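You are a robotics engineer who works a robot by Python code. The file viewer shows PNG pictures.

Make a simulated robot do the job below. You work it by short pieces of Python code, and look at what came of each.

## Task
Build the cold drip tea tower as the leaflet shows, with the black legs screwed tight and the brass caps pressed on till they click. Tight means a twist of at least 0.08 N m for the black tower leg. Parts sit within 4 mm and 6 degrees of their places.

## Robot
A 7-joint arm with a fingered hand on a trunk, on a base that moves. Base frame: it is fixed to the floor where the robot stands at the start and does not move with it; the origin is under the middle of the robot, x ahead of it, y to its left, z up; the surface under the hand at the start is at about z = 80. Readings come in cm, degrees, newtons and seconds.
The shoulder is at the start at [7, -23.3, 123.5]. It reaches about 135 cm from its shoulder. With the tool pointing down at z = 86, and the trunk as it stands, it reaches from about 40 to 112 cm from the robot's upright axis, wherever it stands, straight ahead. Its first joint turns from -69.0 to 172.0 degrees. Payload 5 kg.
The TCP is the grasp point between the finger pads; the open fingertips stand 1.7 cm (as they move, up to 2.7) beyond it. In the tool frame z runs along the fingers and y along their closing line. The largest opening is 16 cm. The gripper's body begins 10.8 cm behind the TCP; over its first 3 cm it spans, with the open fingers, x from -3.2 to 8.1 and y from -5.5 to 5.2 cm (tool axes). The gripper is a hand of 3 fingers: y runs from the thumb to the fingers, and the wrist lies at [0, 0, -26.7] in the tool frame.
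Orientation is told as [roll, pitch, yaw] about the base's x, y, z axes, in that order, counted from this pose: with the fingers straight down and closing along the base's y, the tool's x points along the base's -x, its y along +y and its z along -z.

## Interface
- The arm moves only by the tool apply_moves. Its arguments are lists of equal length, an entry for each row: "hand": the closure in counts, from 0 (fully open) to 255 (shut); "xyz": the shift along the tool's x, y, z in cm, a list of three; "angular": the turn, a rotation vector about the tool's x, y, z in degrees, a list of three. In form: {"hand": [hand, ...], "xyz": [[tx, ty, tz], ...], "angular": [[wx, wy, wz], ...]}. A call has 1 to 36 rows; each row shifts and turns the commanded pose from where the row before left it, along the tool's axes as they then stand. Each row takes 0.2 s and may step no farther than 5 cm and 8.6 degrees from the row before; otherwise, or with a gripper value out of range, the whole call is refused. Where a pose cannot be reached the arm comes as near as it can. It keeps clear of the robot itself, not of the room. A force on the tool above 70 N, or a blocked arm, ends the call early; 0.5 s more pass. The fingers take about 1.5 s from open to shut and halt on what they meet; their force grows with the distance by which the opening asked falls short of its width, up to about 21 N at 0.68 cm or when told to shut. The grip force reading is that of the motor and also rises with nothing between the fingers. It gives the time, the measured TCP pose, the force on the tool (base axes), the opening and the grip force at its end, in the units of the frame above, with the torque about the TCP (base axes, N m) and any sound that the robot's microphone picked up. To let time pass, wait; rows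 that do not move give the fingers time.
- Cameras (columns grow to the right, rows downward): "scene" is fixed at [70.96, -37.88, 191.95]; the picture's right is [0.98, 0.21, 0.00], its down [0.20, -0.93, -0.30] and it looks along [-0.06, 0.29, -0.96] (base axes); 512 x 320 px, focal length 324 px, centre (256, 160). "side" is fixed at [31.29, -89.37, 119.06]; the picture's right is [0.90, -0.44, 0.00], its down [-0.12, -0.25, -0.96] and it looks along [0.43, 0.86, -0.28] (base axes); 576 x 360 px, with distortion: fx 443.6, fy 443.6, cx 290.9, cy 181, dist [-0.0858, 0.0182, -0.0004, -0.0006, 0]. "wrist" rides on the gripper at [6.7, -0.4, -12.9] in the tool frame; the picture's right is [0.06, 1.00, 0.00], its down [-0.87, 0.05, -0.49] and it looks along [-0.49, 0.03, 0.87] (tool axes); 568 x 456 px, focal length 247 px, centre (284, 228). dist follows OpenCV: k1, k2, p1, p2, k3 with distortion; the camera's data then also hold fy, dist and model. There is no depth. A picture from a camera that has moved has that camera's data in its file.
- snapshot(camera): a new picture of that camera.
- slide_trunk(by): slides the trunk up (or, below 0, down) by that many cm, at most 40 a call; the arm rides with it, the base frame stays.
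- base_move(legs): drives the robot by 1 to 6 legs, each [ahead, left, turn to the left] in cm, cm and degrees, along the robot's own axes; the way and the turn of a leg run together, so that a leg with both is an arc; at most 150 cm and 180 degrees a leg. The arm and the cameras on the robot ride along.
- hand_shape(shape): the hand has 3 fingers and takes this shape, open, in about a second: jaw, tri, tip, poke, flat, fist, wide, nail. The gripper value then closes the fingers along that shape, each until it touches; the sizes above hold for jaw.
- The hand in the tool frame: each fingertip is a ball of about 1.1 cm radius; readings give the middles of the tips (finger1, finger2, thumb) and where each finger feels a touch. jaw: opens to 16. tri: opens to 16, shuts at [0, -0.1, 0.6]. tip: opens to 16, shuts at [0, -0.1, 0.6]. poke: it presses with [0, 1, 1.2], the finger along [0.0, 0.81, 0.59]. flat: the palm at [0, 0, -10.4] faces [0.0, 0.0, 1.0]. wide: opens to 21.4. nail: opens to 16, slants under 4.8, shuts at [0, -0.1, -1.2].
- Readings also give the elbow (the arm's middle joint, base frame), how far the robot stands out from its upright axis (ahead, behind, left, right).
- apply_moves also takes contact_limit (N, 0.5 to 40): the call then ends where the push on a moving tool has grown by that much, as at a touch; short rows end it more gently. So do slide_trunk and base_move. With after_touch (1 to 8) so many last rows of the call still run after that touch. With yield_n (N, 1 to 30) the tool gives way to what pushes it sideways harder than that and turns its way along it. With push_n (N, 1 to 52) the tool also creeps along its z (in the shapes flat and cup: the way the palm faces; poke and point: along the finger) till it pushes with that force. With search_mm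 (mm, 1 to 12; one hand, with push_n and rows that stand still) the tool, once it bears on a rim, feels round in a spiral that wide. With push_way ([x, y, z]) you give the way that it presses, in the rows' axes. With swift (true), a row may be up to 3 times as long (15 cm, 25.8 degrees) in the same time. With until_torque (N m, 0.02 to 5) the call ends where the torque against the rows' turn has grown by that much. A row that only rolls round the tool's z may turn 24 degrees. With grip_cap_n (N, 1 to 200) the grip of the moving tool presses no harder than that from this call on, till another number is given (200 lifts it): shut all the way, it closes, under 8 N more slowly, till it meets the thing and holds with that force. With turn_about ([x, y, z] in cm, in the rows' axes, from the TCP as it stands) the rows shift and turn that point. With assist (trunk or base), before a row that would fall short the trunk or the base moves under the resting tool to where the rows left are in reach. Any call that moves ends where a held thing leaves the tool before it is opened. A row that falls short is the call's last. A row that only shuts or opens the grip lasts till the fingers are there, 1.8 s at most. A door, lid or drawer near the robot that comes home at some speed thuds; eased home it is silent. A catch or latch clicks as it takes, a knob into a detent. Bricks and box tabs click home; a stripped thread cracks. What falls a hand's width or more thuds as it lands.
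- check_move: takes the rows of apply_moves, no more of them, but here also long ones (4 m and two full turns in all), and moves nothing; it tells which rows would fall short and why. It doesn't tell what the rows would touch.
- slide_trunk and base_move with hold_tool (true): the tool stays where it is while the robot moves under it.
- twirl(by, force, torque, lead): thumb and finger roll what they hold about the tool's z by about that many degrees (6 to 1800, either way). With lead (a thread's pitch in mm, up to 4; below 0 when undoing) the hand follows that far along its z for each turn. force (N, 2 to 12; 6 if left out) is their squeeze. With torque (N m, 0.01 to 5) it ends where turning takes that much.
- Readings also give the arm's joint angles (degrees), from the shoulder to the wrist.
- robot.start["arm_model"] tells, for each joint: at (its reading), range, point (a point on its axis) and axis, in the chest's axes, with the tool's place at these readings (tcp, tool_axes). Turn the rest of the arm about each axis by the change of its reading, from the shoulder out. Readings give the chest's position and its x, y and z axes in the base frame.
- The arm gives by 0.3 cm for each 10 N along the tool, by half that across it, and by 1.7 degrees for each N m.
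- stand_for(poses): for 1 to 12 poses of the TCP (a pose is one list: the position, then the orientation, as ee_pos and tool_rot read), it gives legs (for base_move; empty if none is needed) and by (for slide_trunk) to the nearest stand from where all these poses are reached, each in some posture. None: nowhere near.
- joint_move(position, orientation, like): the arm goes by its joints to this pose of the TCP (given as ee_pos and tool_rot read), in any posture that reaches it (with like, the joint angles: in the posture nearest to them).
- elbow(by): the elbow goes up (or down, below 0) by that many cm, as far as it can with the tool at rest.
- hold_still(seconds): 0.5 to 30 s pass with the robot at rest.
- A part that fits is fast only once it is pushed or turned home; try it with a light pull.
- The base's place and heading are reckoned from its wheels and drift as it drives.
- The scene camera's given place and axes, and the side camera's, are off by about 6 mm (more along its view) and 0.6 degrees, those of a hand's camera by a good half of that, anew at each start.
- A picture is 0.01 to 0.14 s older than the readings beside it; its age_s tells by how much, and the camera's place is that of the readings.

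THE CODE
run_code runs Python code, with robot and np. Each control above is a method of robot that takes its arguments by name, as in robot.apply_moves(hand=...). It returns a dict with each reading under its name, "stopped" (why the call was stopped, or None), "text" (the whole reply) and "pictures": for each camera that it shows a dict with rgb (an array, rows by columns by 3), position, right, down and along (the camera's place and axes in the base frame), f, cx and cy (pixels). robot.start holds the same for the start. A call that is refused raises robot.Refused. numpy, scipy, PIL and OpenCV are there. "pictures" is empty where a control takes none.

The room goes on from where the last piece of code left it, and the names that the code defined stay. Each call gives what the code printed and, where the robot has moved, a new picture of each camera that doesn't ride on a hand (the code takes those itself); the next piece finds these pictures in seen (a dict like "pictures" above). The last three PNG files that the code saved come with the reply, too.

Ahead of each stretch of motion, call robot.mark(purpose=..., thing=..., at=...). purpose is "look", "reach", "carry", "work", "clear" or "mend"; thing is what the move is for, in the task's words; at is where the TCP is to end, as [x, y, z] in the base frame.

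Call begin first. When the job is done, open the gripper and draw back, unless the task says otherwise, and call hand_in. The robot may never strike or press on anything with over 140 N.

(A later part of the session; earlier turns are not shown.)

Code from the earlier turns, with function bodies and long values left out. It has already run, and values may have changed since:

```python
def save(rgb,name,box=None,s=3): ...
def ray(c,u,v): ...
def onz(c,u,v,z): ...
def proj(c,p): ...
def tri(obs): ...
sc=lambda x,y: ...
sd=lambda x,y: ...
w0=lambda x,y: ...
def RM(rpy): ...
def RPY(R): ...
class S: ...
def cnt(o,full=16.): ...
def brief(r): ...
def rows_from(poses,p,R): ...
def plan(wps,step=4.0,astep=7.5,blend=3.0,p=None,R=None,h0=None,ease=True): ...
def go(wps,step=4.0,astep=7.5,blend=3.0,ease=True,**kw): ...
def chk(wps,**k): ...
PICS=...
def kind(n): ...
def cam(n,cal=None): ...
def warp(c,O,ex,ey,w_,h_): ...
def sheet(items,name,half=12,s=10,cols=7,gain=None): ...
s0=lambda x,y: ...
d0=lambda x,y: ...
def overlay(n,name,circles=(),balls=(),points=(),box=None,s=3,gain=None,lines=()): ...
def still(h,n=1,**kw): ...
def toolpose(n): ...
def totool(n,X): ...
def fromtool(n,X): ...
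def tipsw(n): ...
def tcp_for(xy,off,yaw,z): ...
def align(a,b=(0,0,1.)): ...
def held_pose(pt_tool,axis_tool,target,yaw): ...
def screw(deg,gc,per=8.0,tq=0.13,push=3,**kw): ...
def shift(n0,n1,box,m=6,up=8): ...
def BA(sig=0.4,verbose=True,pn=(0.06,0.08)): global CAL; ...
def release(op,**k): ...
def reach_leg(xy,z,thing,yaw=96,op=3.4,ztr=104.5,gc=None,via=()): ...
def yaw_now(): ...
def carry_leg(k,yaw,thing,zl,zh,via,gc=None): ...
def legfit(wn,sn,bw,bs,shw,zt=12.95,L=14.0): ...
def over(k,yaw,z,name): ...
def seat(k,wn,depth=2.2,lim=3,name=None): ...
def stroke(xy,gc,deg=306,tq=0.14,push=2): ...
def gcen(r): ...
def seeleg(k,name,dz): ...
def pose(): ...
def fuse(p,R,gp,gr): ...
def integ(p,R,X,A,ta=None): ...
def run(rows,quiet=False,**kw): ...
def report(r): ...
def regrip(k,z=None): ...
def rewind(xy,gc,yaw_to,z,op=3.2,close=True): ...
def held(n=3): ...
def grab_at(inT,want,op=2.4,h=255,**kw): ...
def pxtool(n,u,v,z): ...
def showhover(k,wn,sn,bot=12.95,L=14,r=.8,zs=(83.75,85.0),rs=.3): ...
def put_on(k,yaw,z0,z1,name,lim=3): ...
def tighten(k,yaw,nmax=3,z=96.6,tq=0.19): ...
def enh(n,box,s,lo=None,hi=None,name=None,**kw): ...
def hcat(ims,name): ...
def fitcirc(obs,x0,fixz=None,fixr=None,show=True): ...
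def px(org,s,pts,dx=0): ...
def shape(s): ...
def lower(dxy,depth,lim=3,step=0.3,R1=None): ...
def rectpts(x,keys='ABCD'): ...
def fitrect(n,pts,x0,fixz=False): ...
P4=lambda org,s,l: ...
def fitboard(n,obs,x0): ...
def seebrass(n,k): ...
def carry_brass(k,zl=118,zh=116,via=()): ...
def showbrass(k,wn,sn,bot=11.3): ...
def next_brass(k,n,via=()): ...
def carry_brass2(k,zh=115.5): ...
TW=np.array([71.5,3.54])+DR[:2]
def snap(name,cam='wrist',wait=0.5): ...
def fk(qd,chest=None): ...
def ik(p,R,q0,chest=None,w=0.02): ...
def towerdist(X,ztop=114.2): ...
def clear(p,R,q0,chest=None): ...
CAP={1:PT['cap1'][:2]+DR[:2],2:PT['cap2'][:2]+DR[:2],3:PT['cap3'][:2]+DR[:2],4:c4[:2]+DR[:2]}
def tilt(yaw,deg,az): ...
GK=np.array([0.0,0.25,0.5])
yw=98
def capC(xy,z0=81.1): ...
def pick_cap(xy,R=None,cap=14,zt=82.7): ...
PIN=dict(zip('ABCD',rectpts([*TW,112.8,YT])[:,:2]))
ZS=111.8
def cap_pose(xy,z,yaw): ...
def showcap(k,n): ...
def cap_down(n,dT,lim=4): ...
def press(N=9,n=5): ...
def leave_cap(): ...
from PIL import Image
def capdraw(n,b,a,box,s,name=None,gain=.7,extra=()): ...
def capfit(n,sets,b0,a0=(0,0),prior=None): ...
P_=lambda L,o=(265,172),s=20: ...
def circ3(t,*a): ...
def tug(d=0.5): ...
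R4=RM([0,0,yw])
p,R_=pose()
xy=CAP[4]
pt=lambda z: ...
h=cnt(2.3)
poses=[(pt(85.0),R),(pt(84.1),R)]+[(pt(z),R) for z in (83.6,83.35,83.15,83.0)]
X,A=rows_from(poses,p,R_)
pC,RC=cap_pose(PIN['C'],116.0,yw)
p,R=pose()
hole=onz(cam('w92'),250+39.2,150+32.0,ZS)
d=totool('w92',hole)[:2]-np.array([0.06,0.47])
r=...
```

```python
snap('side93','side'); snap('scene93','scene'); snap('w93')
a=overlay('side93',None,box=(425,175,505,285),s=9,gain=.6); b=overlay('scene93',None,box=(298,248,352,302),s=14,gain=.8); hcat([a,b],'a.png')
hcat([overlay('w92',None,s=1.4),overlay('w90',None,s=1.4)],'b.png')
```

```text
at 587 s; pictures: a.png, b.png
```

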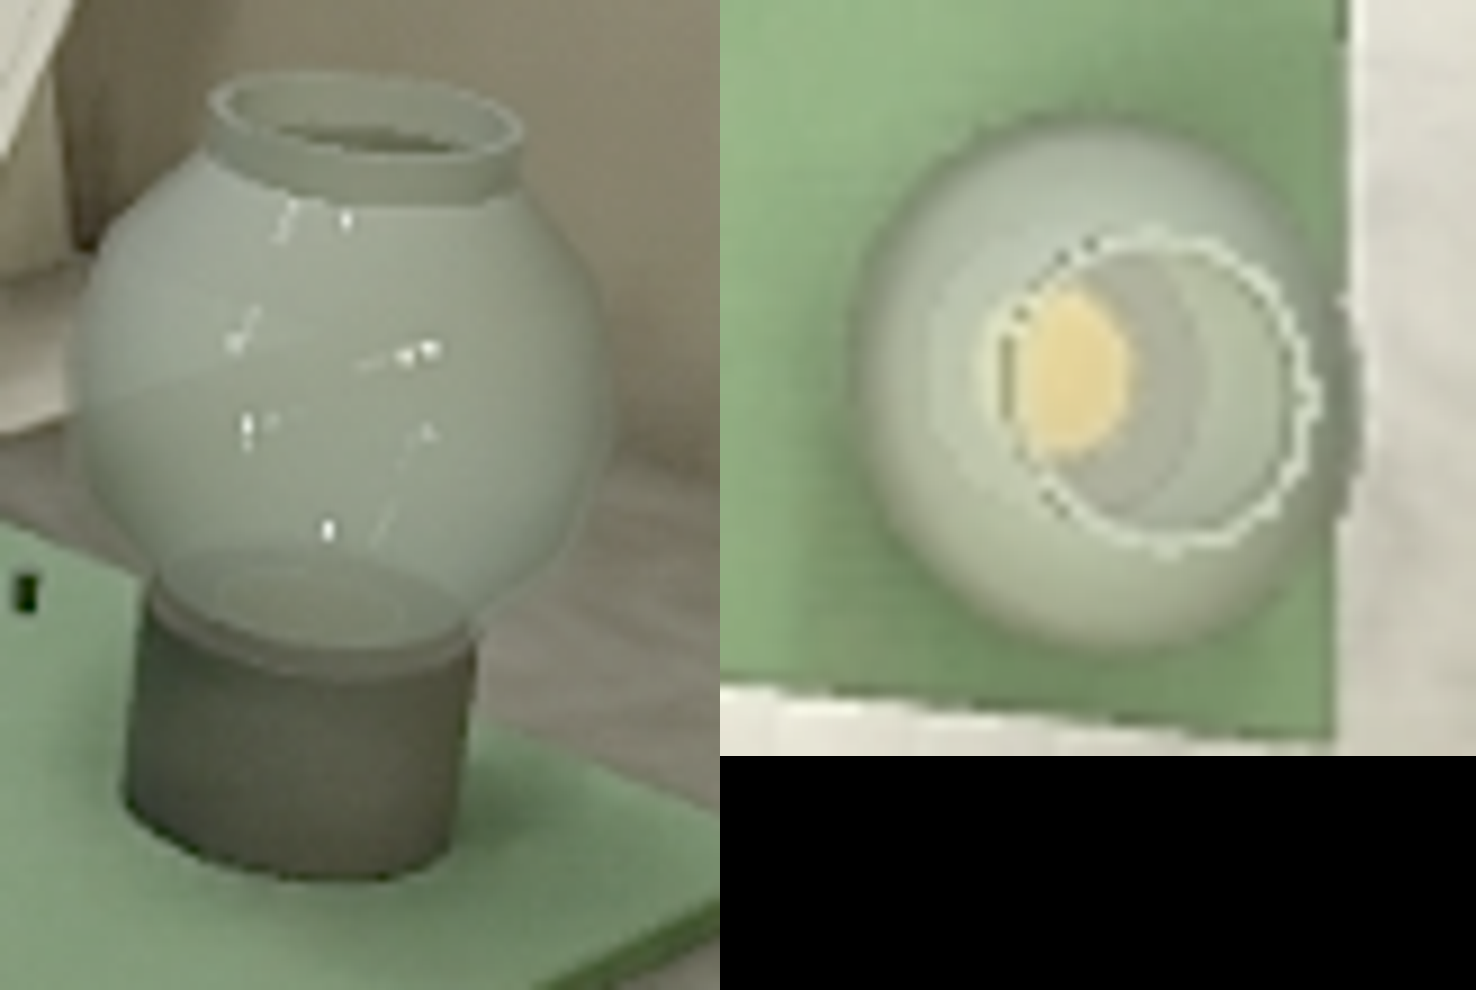

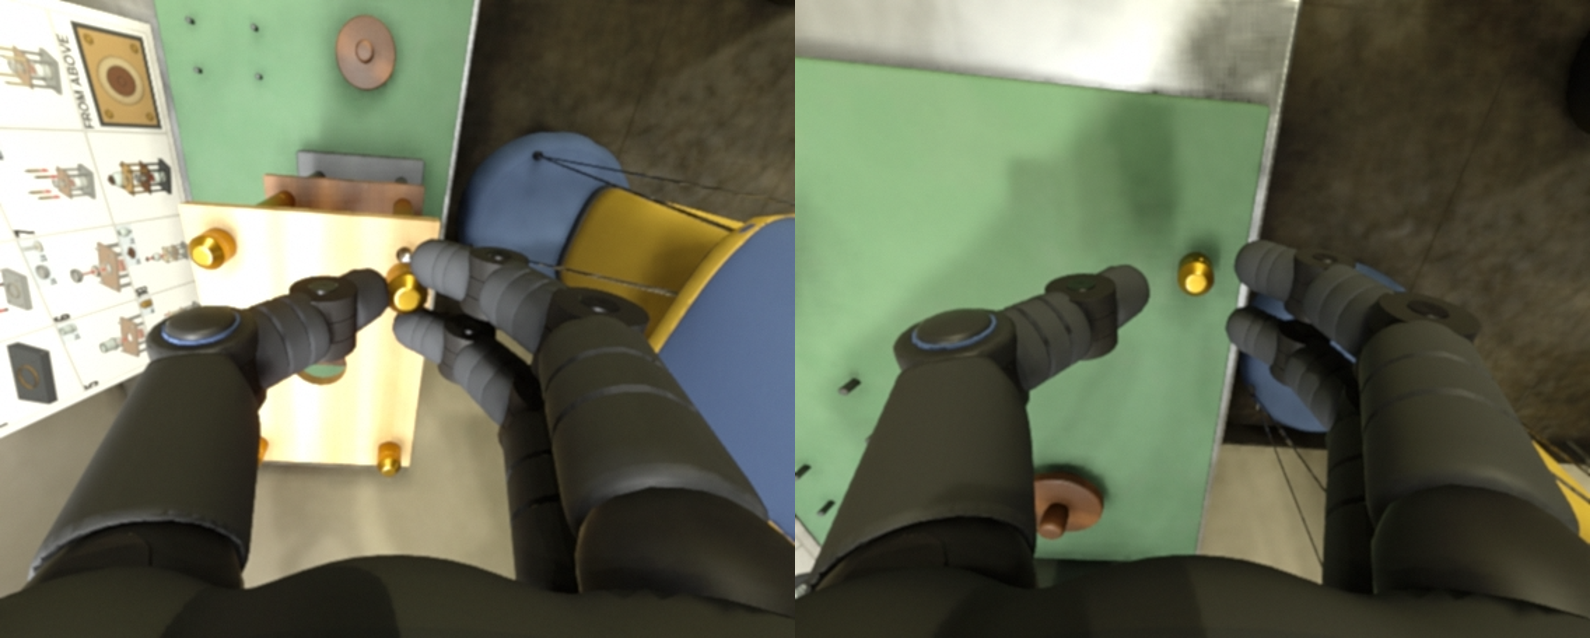

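```python
so=(425,175); co=(298,248)
rim=fitcirc({'side93':px(so,9,[(210,100),(240,79),(330,70),(420,77),(495,102),(524,130),(490,156),(400,158),(300,144),(235,123)]),
             'scene93':px(co,14,[(1155,228),(1268,272),(1319,400),(1278,508),(1165,558),(1052,518),(990,390),(1032,272)],720)},[92.4,-35.6,96.5,3])
hb=fitcirc({'side93':px(so,9,[(124,795),(160,835),(240,870),(330,882),(410,872),(450,845)])},[92.4,-35.6,81.1,3.5],fixz=81.1)
# silhouette profile about the axis
def prof(n,pts,xy):
    c=cam(n); out=[]
    for u,v in pts:
        A_=onz(c,u,v,80); B_=onz(c,u,v,100); t=np.linspace(0,1,2001); L=A_+np.outer(t,B_-A_); d=np.linalg.norm(L[:,:2]-xy,axis=1); i=d.argmin(); out.append((round(d[i],2),round(L[i,2],2)))
    return out
print(prof('side93',px(so,9,[(205,145),(150,195),(100,250),(72,330),(68,400),(85,480),(120,545),(150,590),(135,700),(520,185),(570,250),(600,320),(613,410),(595,500),(550,570),(480,630),(465,740)]),rim[:2]))
names=[k for k in PICS if k.startswith('w')]; print(names)
```

```text
[ 92.6  -35.93  96.45   3.1 ] res [-0.7 -0.5 -0.1  0.3 -0.1 -0.4  0.3 -0.  -0.2 -0.3 -0.1  0.6  0.3 -0.1 -0.2  0.3  0.6  0.5]
[ 92.88 -35.84  81.1    3.34] res [ 0.  -0.1  0.1  0.  -0.1  0. ]
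[(np.float64(2.95), np.float64(95.44)), (np.float64(3.92), np.float64(94.29)), (np.float64(4.79), np.float64(93.03)), (np.float64(5.19), np.float64(91.26)), (np.float64(5.13), np.float64(89.72)), (np.float64(4.63), np.float64(88.0)), (np.float64(3.8), np.float64(86.64)), (np.float64(3.1), np.float64(85.71)), (np.float64(3.16), np.float64(83.19)), (np.float64(3.09), np.float64(95.34)), (np.float64(4.16), np.float64(94.15)), (np.float64(4.89), np.float64(92.81)), (np.float64(5.35), np.float64(91.01)), (np.float64(5.26), np.float64(89.07)), (np.float64(4.6), np.float64(87.43)), (np.float64(3.44), np.float64(85.88)), (np.float64(3.44), np.float64(83.42))]
['w0', 'w1', 'w2', 'w3', 'w4', 'w5', 'w6', 'w7', 'w8', 'w9', 'w10', 'w11', 'w12', 'w13', 'w14', 'w15', 'w16', 'w17', 'w18', 'w19', 'w20', 'w21', 'w22', 'w23', 'w24', 'w25', 'w26', 'w27', 'w28', 'w29', 'w30', 'w31', 'w32', 'w33', 'w34', 'w35', 'w36', 'w37', 'w38', 'w39', 'w40', 'w41', 'w42', 'w43', 'w44', 'w45', 'w46', 'w47', 'w48', 'w49', 'w50', 'w51', 'w52', 'w53', 'w54', 'w55', 'w56', 'w57', 'w58', 'w59', 'w60', 'w61', 'w62', 'w64', 'w63', 'w65', 'w66', 'w67', 'w68', 'w69', 'w70', 'w71', 'w72', 'w73', 'w74', 'w75', 'w76', 'w78', 'w79', 'w80', 'w81', 'w82', 'w83', 'w84', 'w85', 'w86', 'w87', 'w88', 'w89', 'w90', 'w91', 'w92', 'w93']
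at 587 s; pictures: none, as the robot has not moved
```

```python
import cv2
# leaflet corners from the scene and side pictures
def best_views(X,k=6):
    out=[]
    for n in PICS:
        try: c=cam(n)
        except Exception: continue
        d=np.array(X)-c['position']; z=d@c['along']
        if z<=0: continue
        u,v=proj(c,X); H,W=c['rgb'].shape[:2]
        if 15<u<W-15 and 15<v<H-15: out.append((c['f']/z,n,int(u),int(v)))
    return sorted(out)[::-1][:k]
X=tri([(cam('side93'),360,186),(cam('scene93'),357,158)]); print(X)
X=np.array(X[0] if isinstance(X,tuple) else X)
bv=best_views(X,12); print(bv)
ims=[]
for f,n,u,v in bv[:12]:
    w=int(f*7); H,W=cam(n)['rgb'].shape[:2]
    im=Image.fromarray(cam(n)['rgb']).crop((u-w,v-w,u+w,v+w)).resize((380,380),Image.BICUBIC); ims.append(im)
M=Image.new('RGB',(380*4,380*3))
for i,im in enumerate(ims): M.paste(im,(380*(i%4),380*(i//4)))
M.save('a.png')
```

```text
(array([98.56,  4.25, 85.15]), [0.26, 0.26])
[(np.float64(29.530415933366573), 'w79', 42, 21), (np.float64(29.195132086805323), 'w80', 45, 21), (np.float64(21.78613776096018), 'w78', 106, 38), (np.float64(13.961246102136457), 'w29', 130, 300), (np.float64(11.19959582128755), 'w18', 552, 108), (np.float64(10.239585531383229), 'w17', 525, 104), (np.float64(10.063036774925397), 'w28', 172, 243), (np.float64(9.641912573348314), 'w16', 509, 106), (np.float64(9.294870286249676), 'w15', 506, 100), (np.float64(9.13629609616028), 'w39', 40, 106), (np.float64(9.02793496497042), 'w44', 42, 107), (np.float64(8.809852108311809), 'w54', 152, 304)]
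at 587 s; pictures: a.png
```

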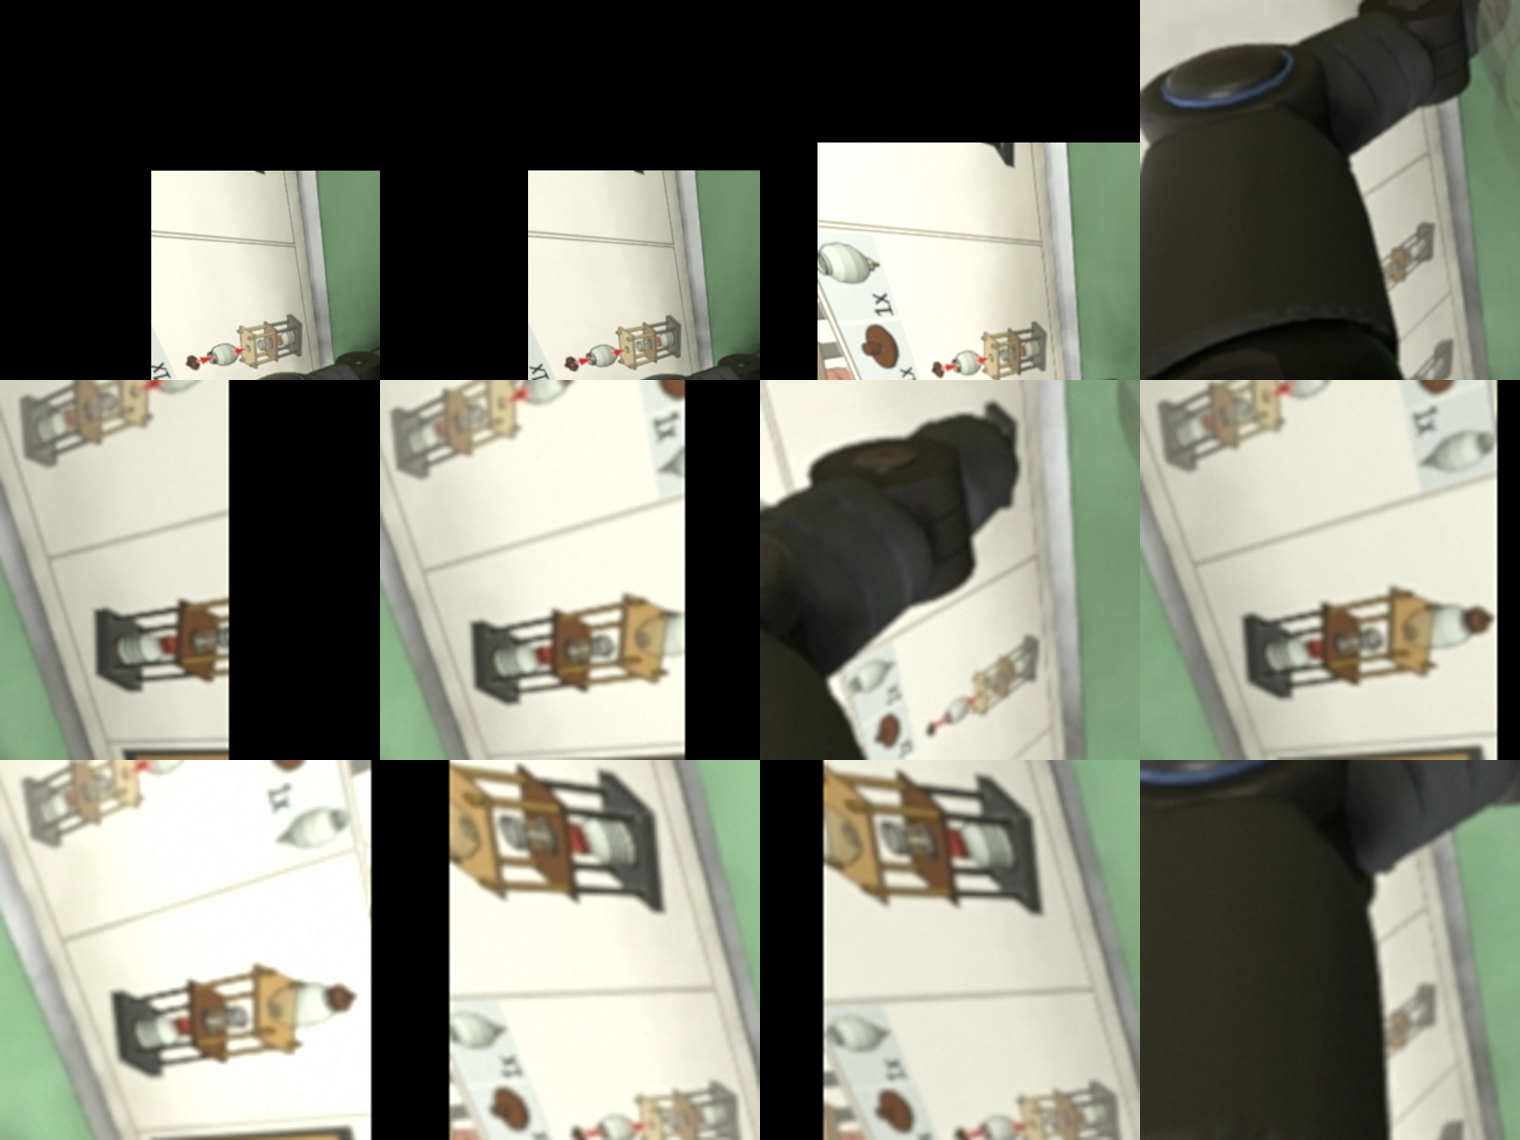

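```python
a=overlay('w78',None,box=(0,55,75,145),s=9).rotate(-90,expand=True); b=overlay('w78',None,box=(90,185,200,228),s=8).rotate(-90,expand=True); hcat([a,b],'a.png')
bv=best_views([92.7,-35.9,93],8); print(bv)
ims=[]
for f,n,u,v in bv[:8]:
    w=int(f*11); im=Image.fromarray(cam(n)['rgb']).crop((u-w,v-w,u+w,v+w)).resize((380,380),Image.BICUBIC); ims.append(im)
M=Image.new('RGB',(380*4,380*2))
for i,im in enumerate(ims): M.paste(im,(380*(i%4),380*(i//4)))
M.save('b.png')
```

```text
[(np.float64(17.33965562530322), 'w50', 94, 407), (np.float64(16.94015507918972), 'w32', 81, 398), (np.float64(8.078888087579642), 'w26', 524, 333), (np.float64(7.871501225806928), 'w23', 70, 407), (np.float64(7.749371296066565), 'w25', 515, 322), (np.float64(6.645135509241915), 'w16', 549, 383), (np.float64(6.481396462195913), 'w15', 543, 373), (np.float64(5.595488613839753), 'side93', 463, 205)]
at 587 s; pictures: a.png, b.png
```

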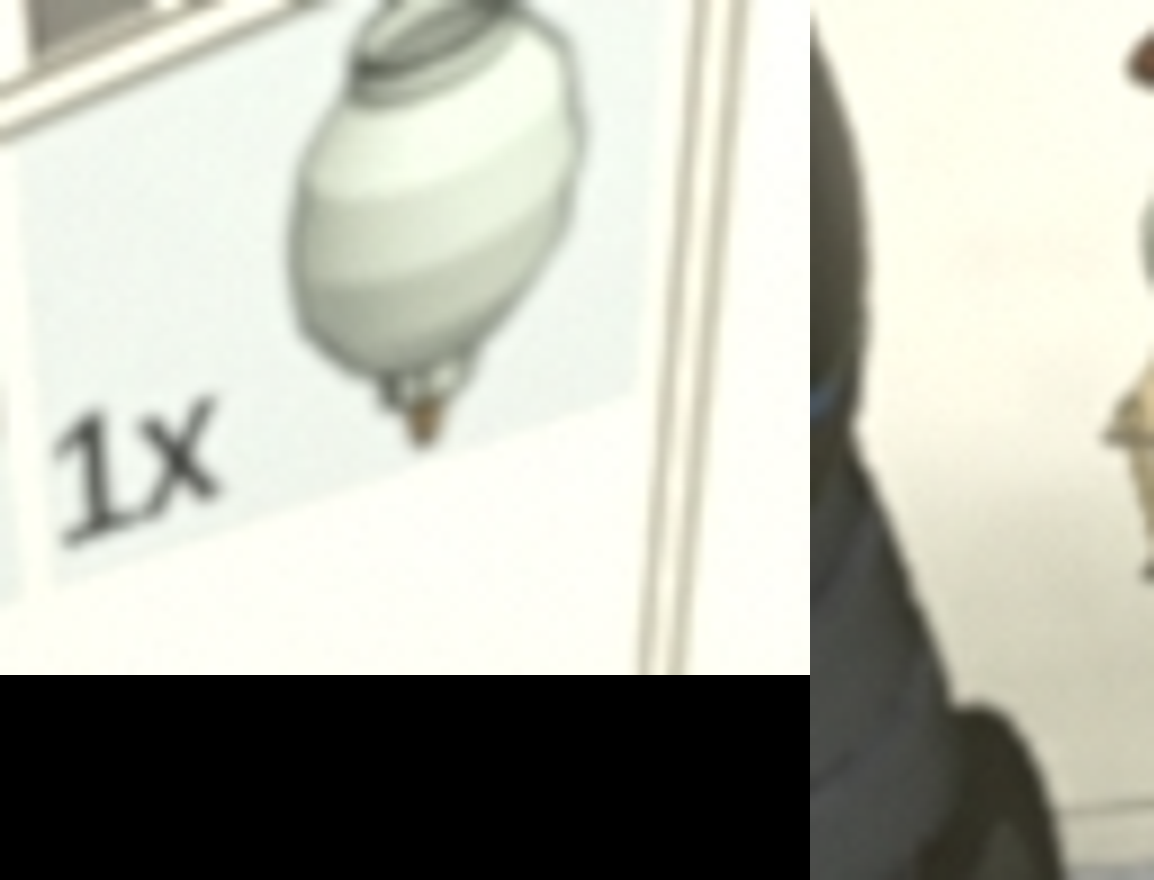

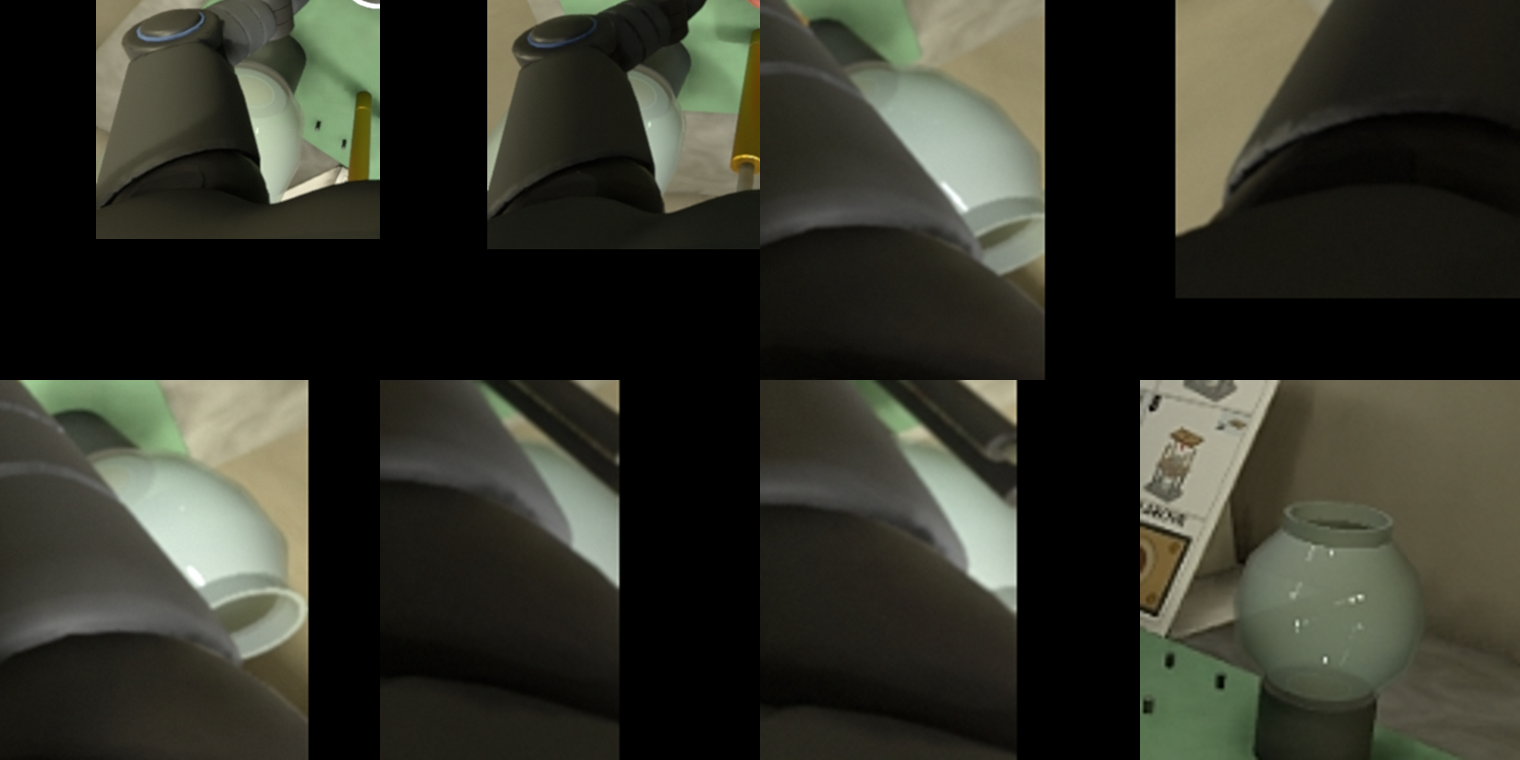

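```python
p,R=pose(); GL=np.array([92.65,-35.9]); Rg=RM([0,0,yw]); ph=np.r_[GL,100.5]-Rg@[0,0.1,0]
wps=[(p+[0,0,4.5],R,cnt(3.4)),([76,-16,118],Rg,cnt(7)),(ph+[-2,2,9],Rg,cnt(12)),(ph,Rg,cnt(13.2))]
X,A=rows_from([(np.array(w[0],float),w[1]) for w in wps]+[(ph-[0,0,10],Rg),(ph+[0,0,10],Rg),(np.r_[TW,128],Rg),(np.r_[TW,117],Rg)],p,R); t=robot.check_move(hand=[50]*len(X),xyz=X,angular=A)['text']; print(t)
if t.startswith('every row'):
    robot.mark(purpose='clear',thing='brass cap',at=(p+[0,0,4.5]).round(1).tolist())
    release(2.6)
    robot.mark(purpose='reach',thing='globe',at=[ph[0],ph[1],91])
    r=go(wps,step=4.0,blend=3.5); print(r['fingertips'])
    snap('w94'); snap('side94','side'); snap('scene94','scene')
    overlay('w94','a.png',circles=[(np.r_[GL,96.45],3.05),(np.r_[GL,90.5],5.3)],box=(164,100,404,360),s=4)
    overlay('side94','b.png',box=(215,60,335,110),s=10,gain=.7)
```

```text
every row is in reach
fingertips at the last pose, as now bent (base frame): [[70.5, 1.9, 116.5], [70.6, 5.0, 116.5], [73.2, 3.8, 116.7]]
None | t 591.9 est [ 92.68 -35.9  100.56] [ 0.  -0.  97.9] dev [-0.22 -0.03  0.2 ] F [0.3, -0.3, 0.0] T [0.0, -0.01, 0.0] op 13.1 ff 0.1 gc None j [130.6, 46.3, -137.2, 99.0, -70.7, 23.7, -52.4] [220.0, -120.0] {}
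[[1.46, 7.68, 0.65], [-1.53, 7.71, 0.74], [0.01, -7.8, 0.5]]
at 592 s; pictures: scene, side, a.png, b.png
```

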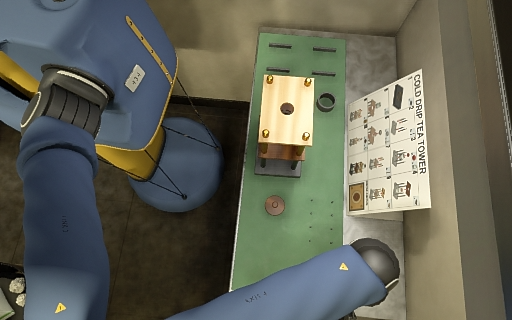

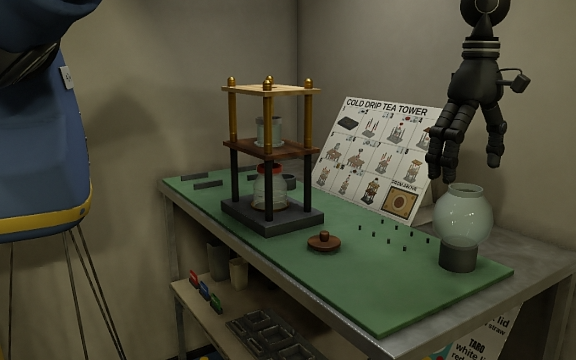

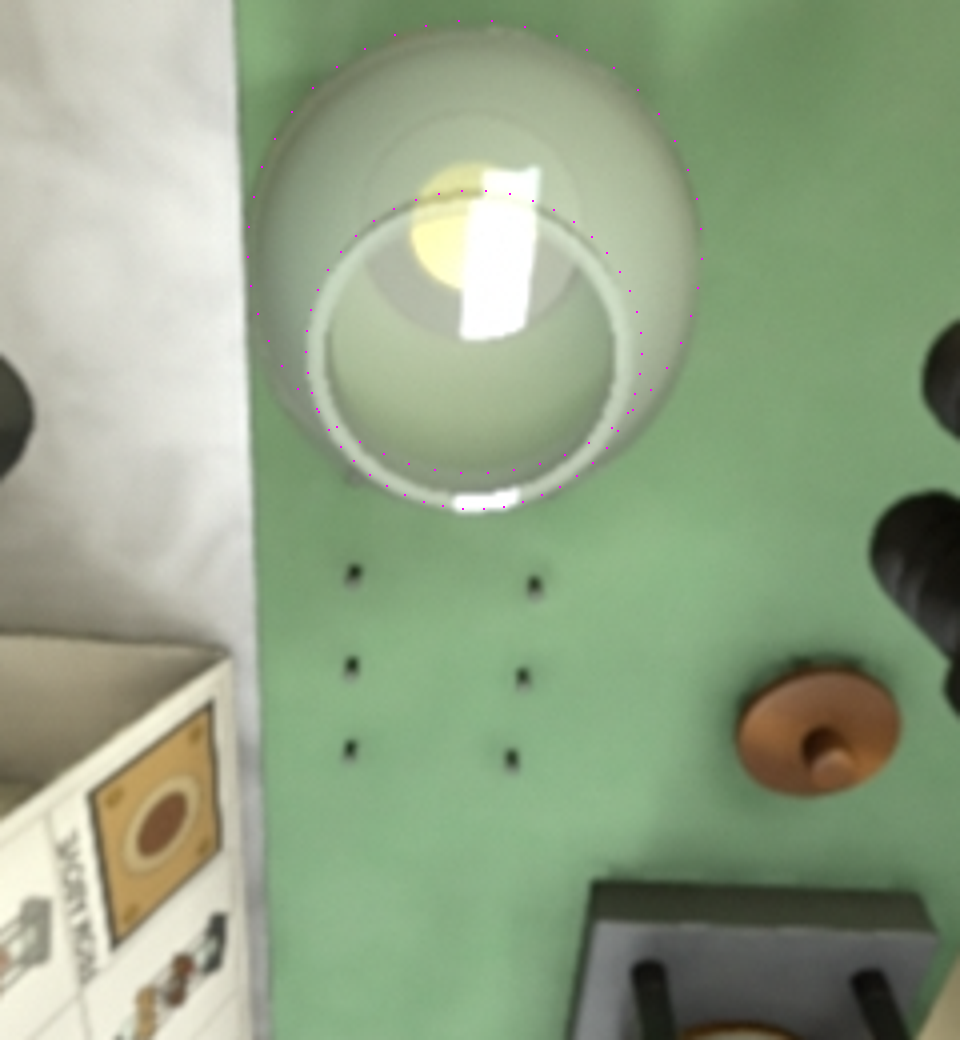

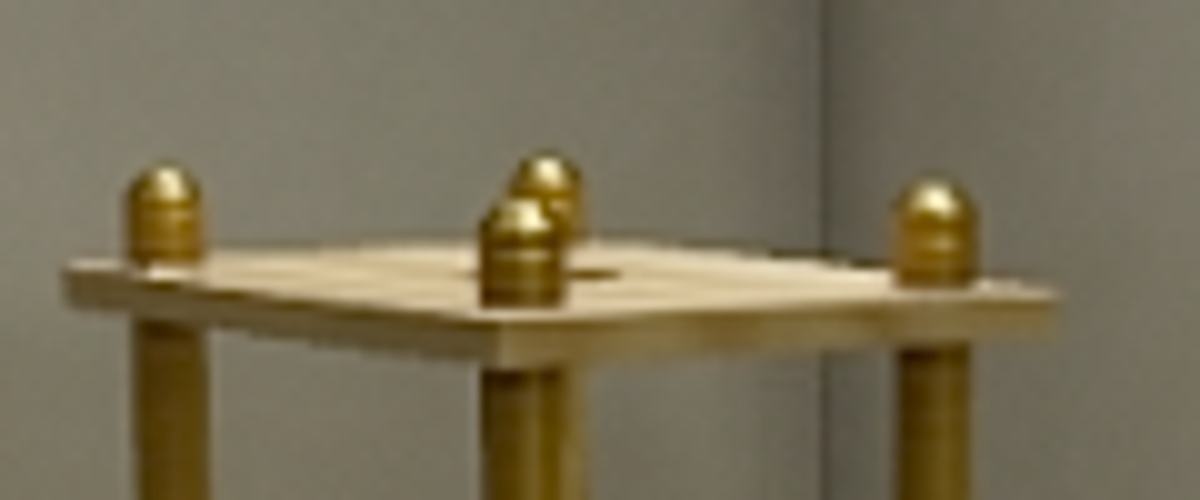

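```python
o=(164,100)
rimw=px(o,4,[(306,350),(329,270),(400,209),(470,195),(560,217),(616,280),(635,350),(616,430),(560,490),(480,513),(400,497),(334,440)])
f1=fitcirc({'w94':rimw},[92.7,-35.8,96.45,3],fixz=96.45)
f2=fitcirc({'w94':rimw,'side93':px(so,9,[(210,100),(240,79),(330,70),(420,77),(495,102),(524,130),(490,156),(400,158),(300,144),(235,123)])},[92.7,-35.8,96.45,3])
pl=px(o,4,[(411,225),(425,185),(470,162),(430,272),(460,289)])
for z in [85.3,85.8]: fitcirc({'w94':pl},[92.7,-35.8,z,1.8],fixz=z)
fl=px(o,4,[(470,112),(400,140),(365,200),(385,292),(440,337),(540,320),(583,230),(560,155)])
for z in [85.3,85.8]: fitcirc({'w94':fl},[92.7,-35.8,z,3],fixz=z)
eq=px(o,4,[(480,27),(350,62),(275,150),(251,250),(600,62),(680,155),(698,250)])
fitcirc({'w94':eq},[92.7,-35.8,90.7,5.3],fixz=90.7)
```

```text
[ 92.69 -35.83  96.45   3.04] res [-0.5 -0.   0.3  0.1  0.7 -0.5 -0.6 -0.2  0.6  0.5  0.2 -0.4]
[ 92.69 -35.82  96.42   3.04] res [-0.5 -0.1  0.2  0.1  0.7 -0.5 -0.6 -0.1  0.7  0.6  0.3 -0.4 -0.5 -0.5 -0.1  0.3  0.   0.1  0.6  0.1 -0.  -0.1]
[ 92.65 -35.7   85.3    1.79] res [-0.   0.1 -0.  -0.   0. ]
[ 92.67 -35.81  85.8    1.76] res [-0.   0.1 -0.  -0.   0. ]
[ 92.65 -35.56  85.3    3.16] res [ 0.3  0.1 -0.2 -0.6  0.5  0.4 -0.6 -0. ]
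[ 92.67 -35.68  85.8    3.11] res [ 0.3  0.1 -0.2 -0.6  0.5  0.4 -0.6 -0. ]
[ 92.65 -35.95  90.7    5.18] res [-0.5  0.2 -0.2  0.1  0.2  0.3 -0.3]
at 592 s; pictures: none, as the robot has not moved
```

```python
GL=np.array([92.68,-35.82]); pgl=np.r_[GL,90.8]-Rg@[0,0.0,0]
r=go([(pgl+[0,0,5],Rg,cnt(13.0)),(pgl,Rg,cnt(12.2))],step=2.5,blend=1); print(r['fingertips'],r.get('touch'))
if not r['stopped'] and not r.get('touch'):
    r=still(255,2,grip_cap_n=12); print(r['fingertips'],r.get('touch'))
snap('w95'); snap('side95','side')
overlay('w95','a.png',circles=[(np.r_[GL,96.43],3.04),(np.r_[GL,90.5],5.3),(np.r_[GL,85.8],1.76)],box=(124,60,444,456),s=2.6)
overlay('side95','b.png',box=(410,130,520,285),s=6,gain=.6)
```

```text
None | t 593.5 est [ 92.65 -35.86  90.75] [ 0.   0.  97.9] dev [-0.1  -0.13 -0.15] F [0.0, -0.7, -0.8] T [-0.02, 0.0, 0.05] op 11.86 ff 0.1 gc None j [120.2, 49.0, -132.2, 99.1, -68.8, 15.7, -51.8] [220.0, -120.0] {}
[[1.54, 6.73, 0.79], [-1.55, 6.97, 0.79], [0.01, -6.76, 0.55]] None
None | t 596.2 est [ 92.65 -35.86  90.75] [ 0.   0.  97.9] dev [-0.07 -0.11 -0.05] F [-0.38, -0.23, -0.14] T [-0.02, 0.01, 0.04] op 9.72 ff 11.5 gc [ 0.11 -0.02] j [120.2, 49.0, -132.2, 99.2, -68.8, 15.7, -51.8] [220.0, -120.0] {}
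[[1.51, 5.95, 0.64], [-1.55, 5.78, 0.59], [0.01, -6.18, 0.55]] [[1.4, 5.1, 0.53], [-1.5, 5.01, 0.55], [0.01, -5.29, 0.24]]
at 596 s; pictures: scene, side, a.png, b.png
```

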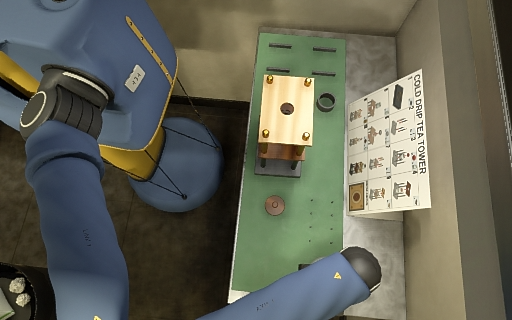

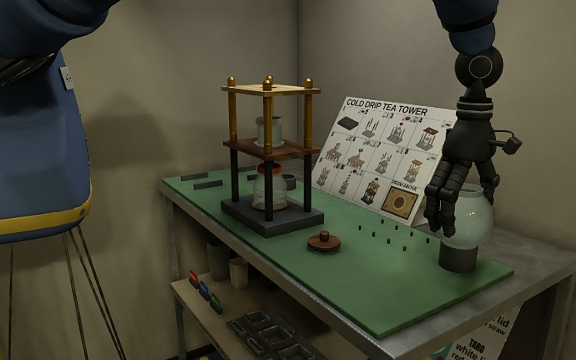

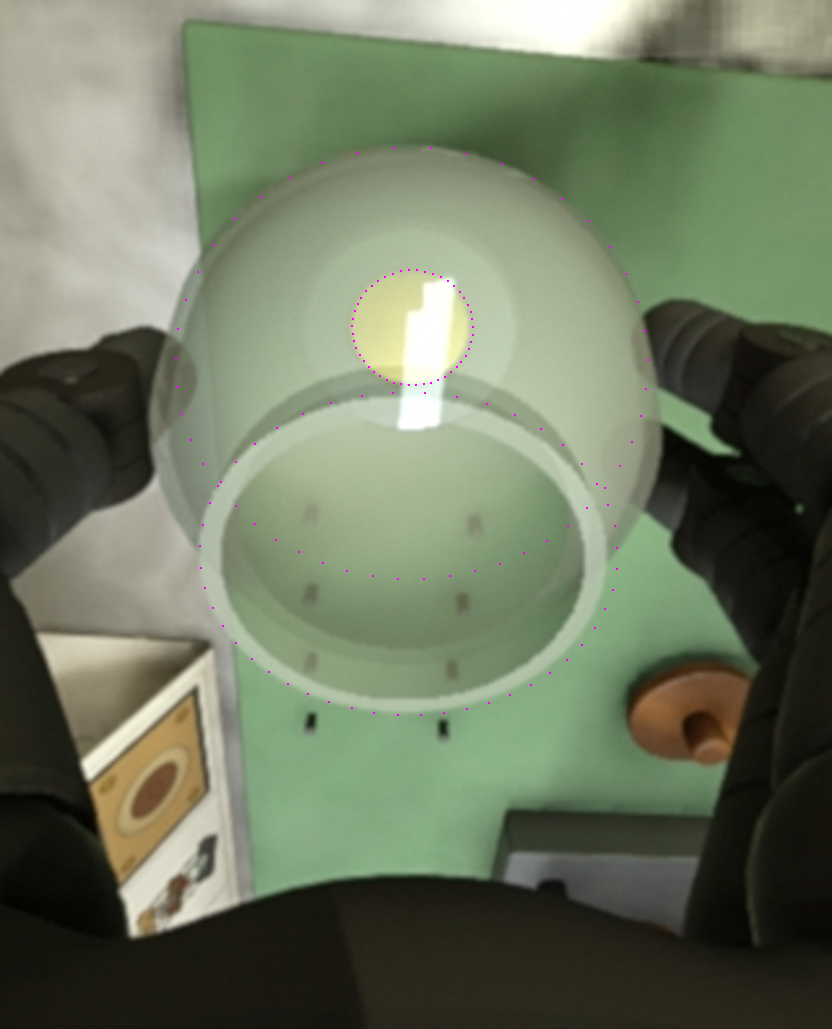

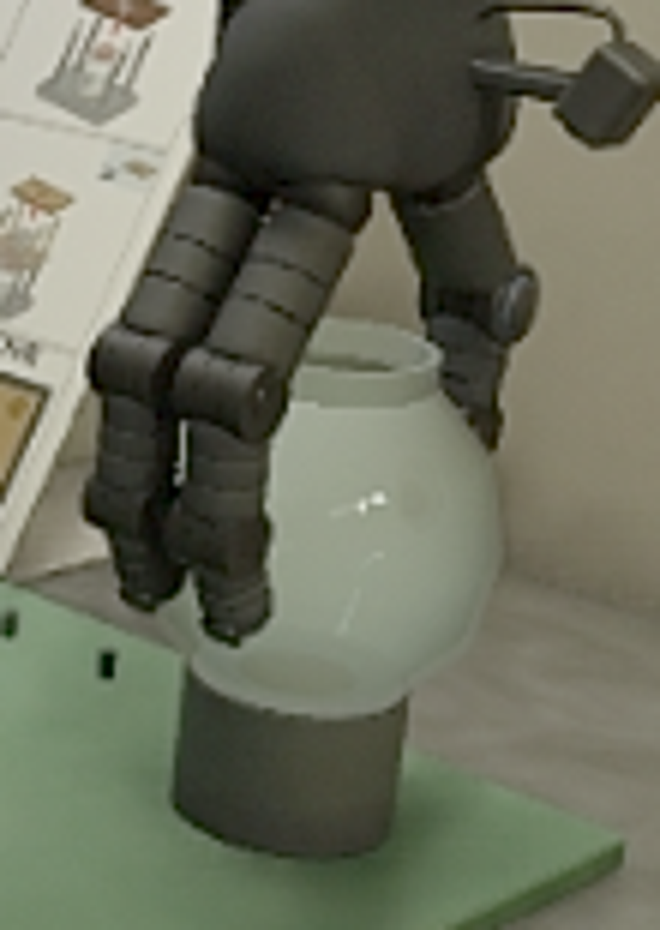

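```python
p,R=pose(); S.gz=p[2]
robot.mark(purpose='carry',thing='globe',at=[TW[0],TW[1],117.2])
r=go([(p+[0,0,1.2],R,255),(p+[0,0,7.5],R,255)],step=1.8,blend=.5); print(r['fingertips'],r.get('touch'))
snap('w96'); snap('side96','side')
dz=pose()[0]-p
overlay('w96','a.png',circles=[(np.r_[GL,96.43]+dz,3.04),(np.r_[GL,90.5]+dz,5.3),(np.r_[GL,85.8]+dz,1.76)],box=(164,100,404,360),s=3.5)
overlay('side96','b.png',box=(420,130,520,285),s=7,gain=.6)
```

```text
None | t 597.8 est [ 92.68 -35.86  98.32] [-0.   0.  97.9] dev [0.06 0.05 0.17] F [-0.4, -0.3, -2.1] T [0.0, 0.01, 0.01] op 9.72 ff 11.8 gc [ 0.18 -0.01] j [125.4, 48.7, -130.9, 98.8, -73.9, 19.9, -53.0] [220.0, -120.0] {}
[[1.51, 5.95, 0.64], [-1.55, 5.78, 0.59], [0.01, -6.18, 0.55]] [[1.38, 5.08, 0.45], [-1.51, 4.94, 0.46], [-0.05, -5.24, 0.19]]
at 598 s; pictures: scene, side, a.png, b.png
```

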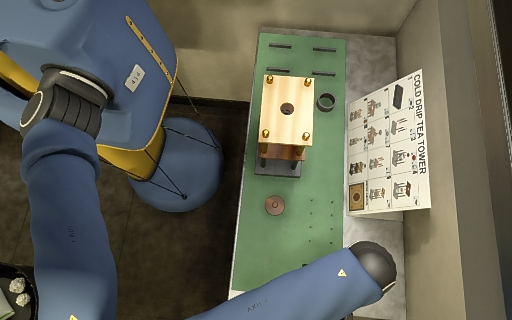

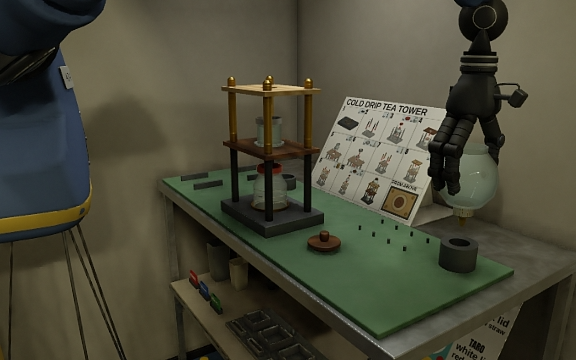

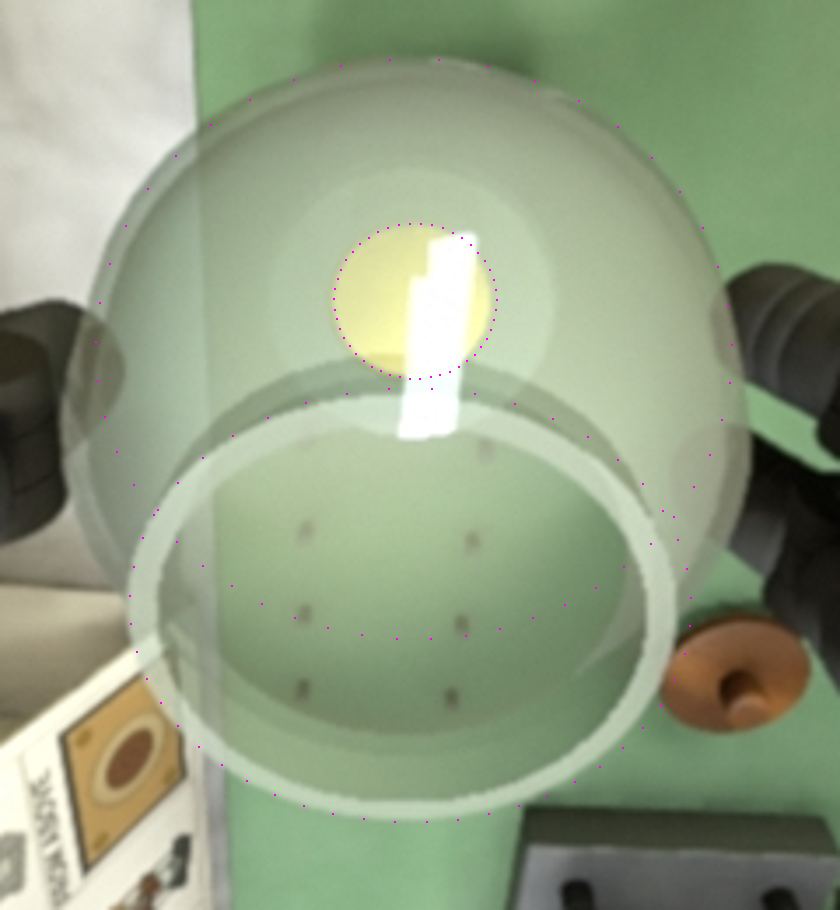

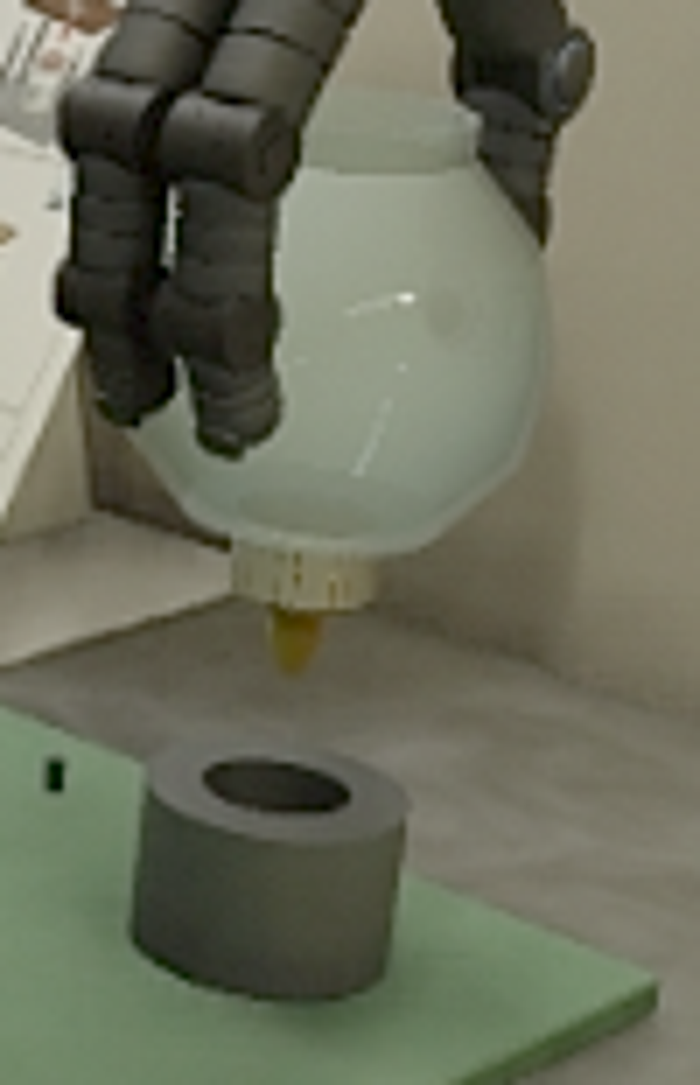

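```python
S.gl=totool('w96',np.r_[GL,85.5]+dz)+[0,-0.06,0]; print(S.gl)
HC=np.array([71.79,3.63]); p,R=pose(); pt_=lambda z:np.r_[HC,z]-Rg@S.gl
r=go([(p+[0,0,4],Rg,255),([86,-25,120],Rg,255),([76,-7,126.5],Rg,255),(pt_(120.5),Rg,255),(pt_(116.6),Rg,255)],step=3.8,blend=4); print(r['fingertips'],r.get('touch'))
snap('w97'); snap('side97','side')
b=fromtool('w97',S.gl); print(b)
caps=sum([capC(PIN[k],ZS+.1) for k in 'ABCD'],[])
overlay('w97','a.png',circles=[(b+[0,0,10.93],3.04),(b+[0,0,.3],1.76),(np.r_[HC,ZS+.1],1.91)]+caps,box=(144,60,424,360),s=3.5)
overlay('side97','b.png',circles=[(b-[0,0,1.8],1.76),(b-[0,0,3.7],.3),(np.r_[HC,ZS+.1],1.91)],box=(225,20,315,105),s=11,gain=.7)
```

```text
[-0.05 -0.09  5.27]
None | t 601.9 est [ 71.72   3.56 121.93] [-0.   0.  97.9] dev [ 0.05 -0.02  0.19] F [0.8, -0.1, -2.0] T [0.01, 0.02, 0.0] op 9.67 ff 12.6 gc [-0.05 -0.05] j [144.1, 25.1, -111.7, 120.3, -67.7, 43.0, -3.5] [170.0, -170.0] {}
[[1.51, 5.95, 0.64], [-1.55, 5.78, 0.59], [0.01, -6.18, 0.55]] [[1.41, 4.98, 0.5], [-1.47, 4.99, 0.45], [-0.02, -5.29, 0.22]]
[ 71.82   3.63 116.67]
at 602 s; pictures: scene, side, a.png, b.png
```

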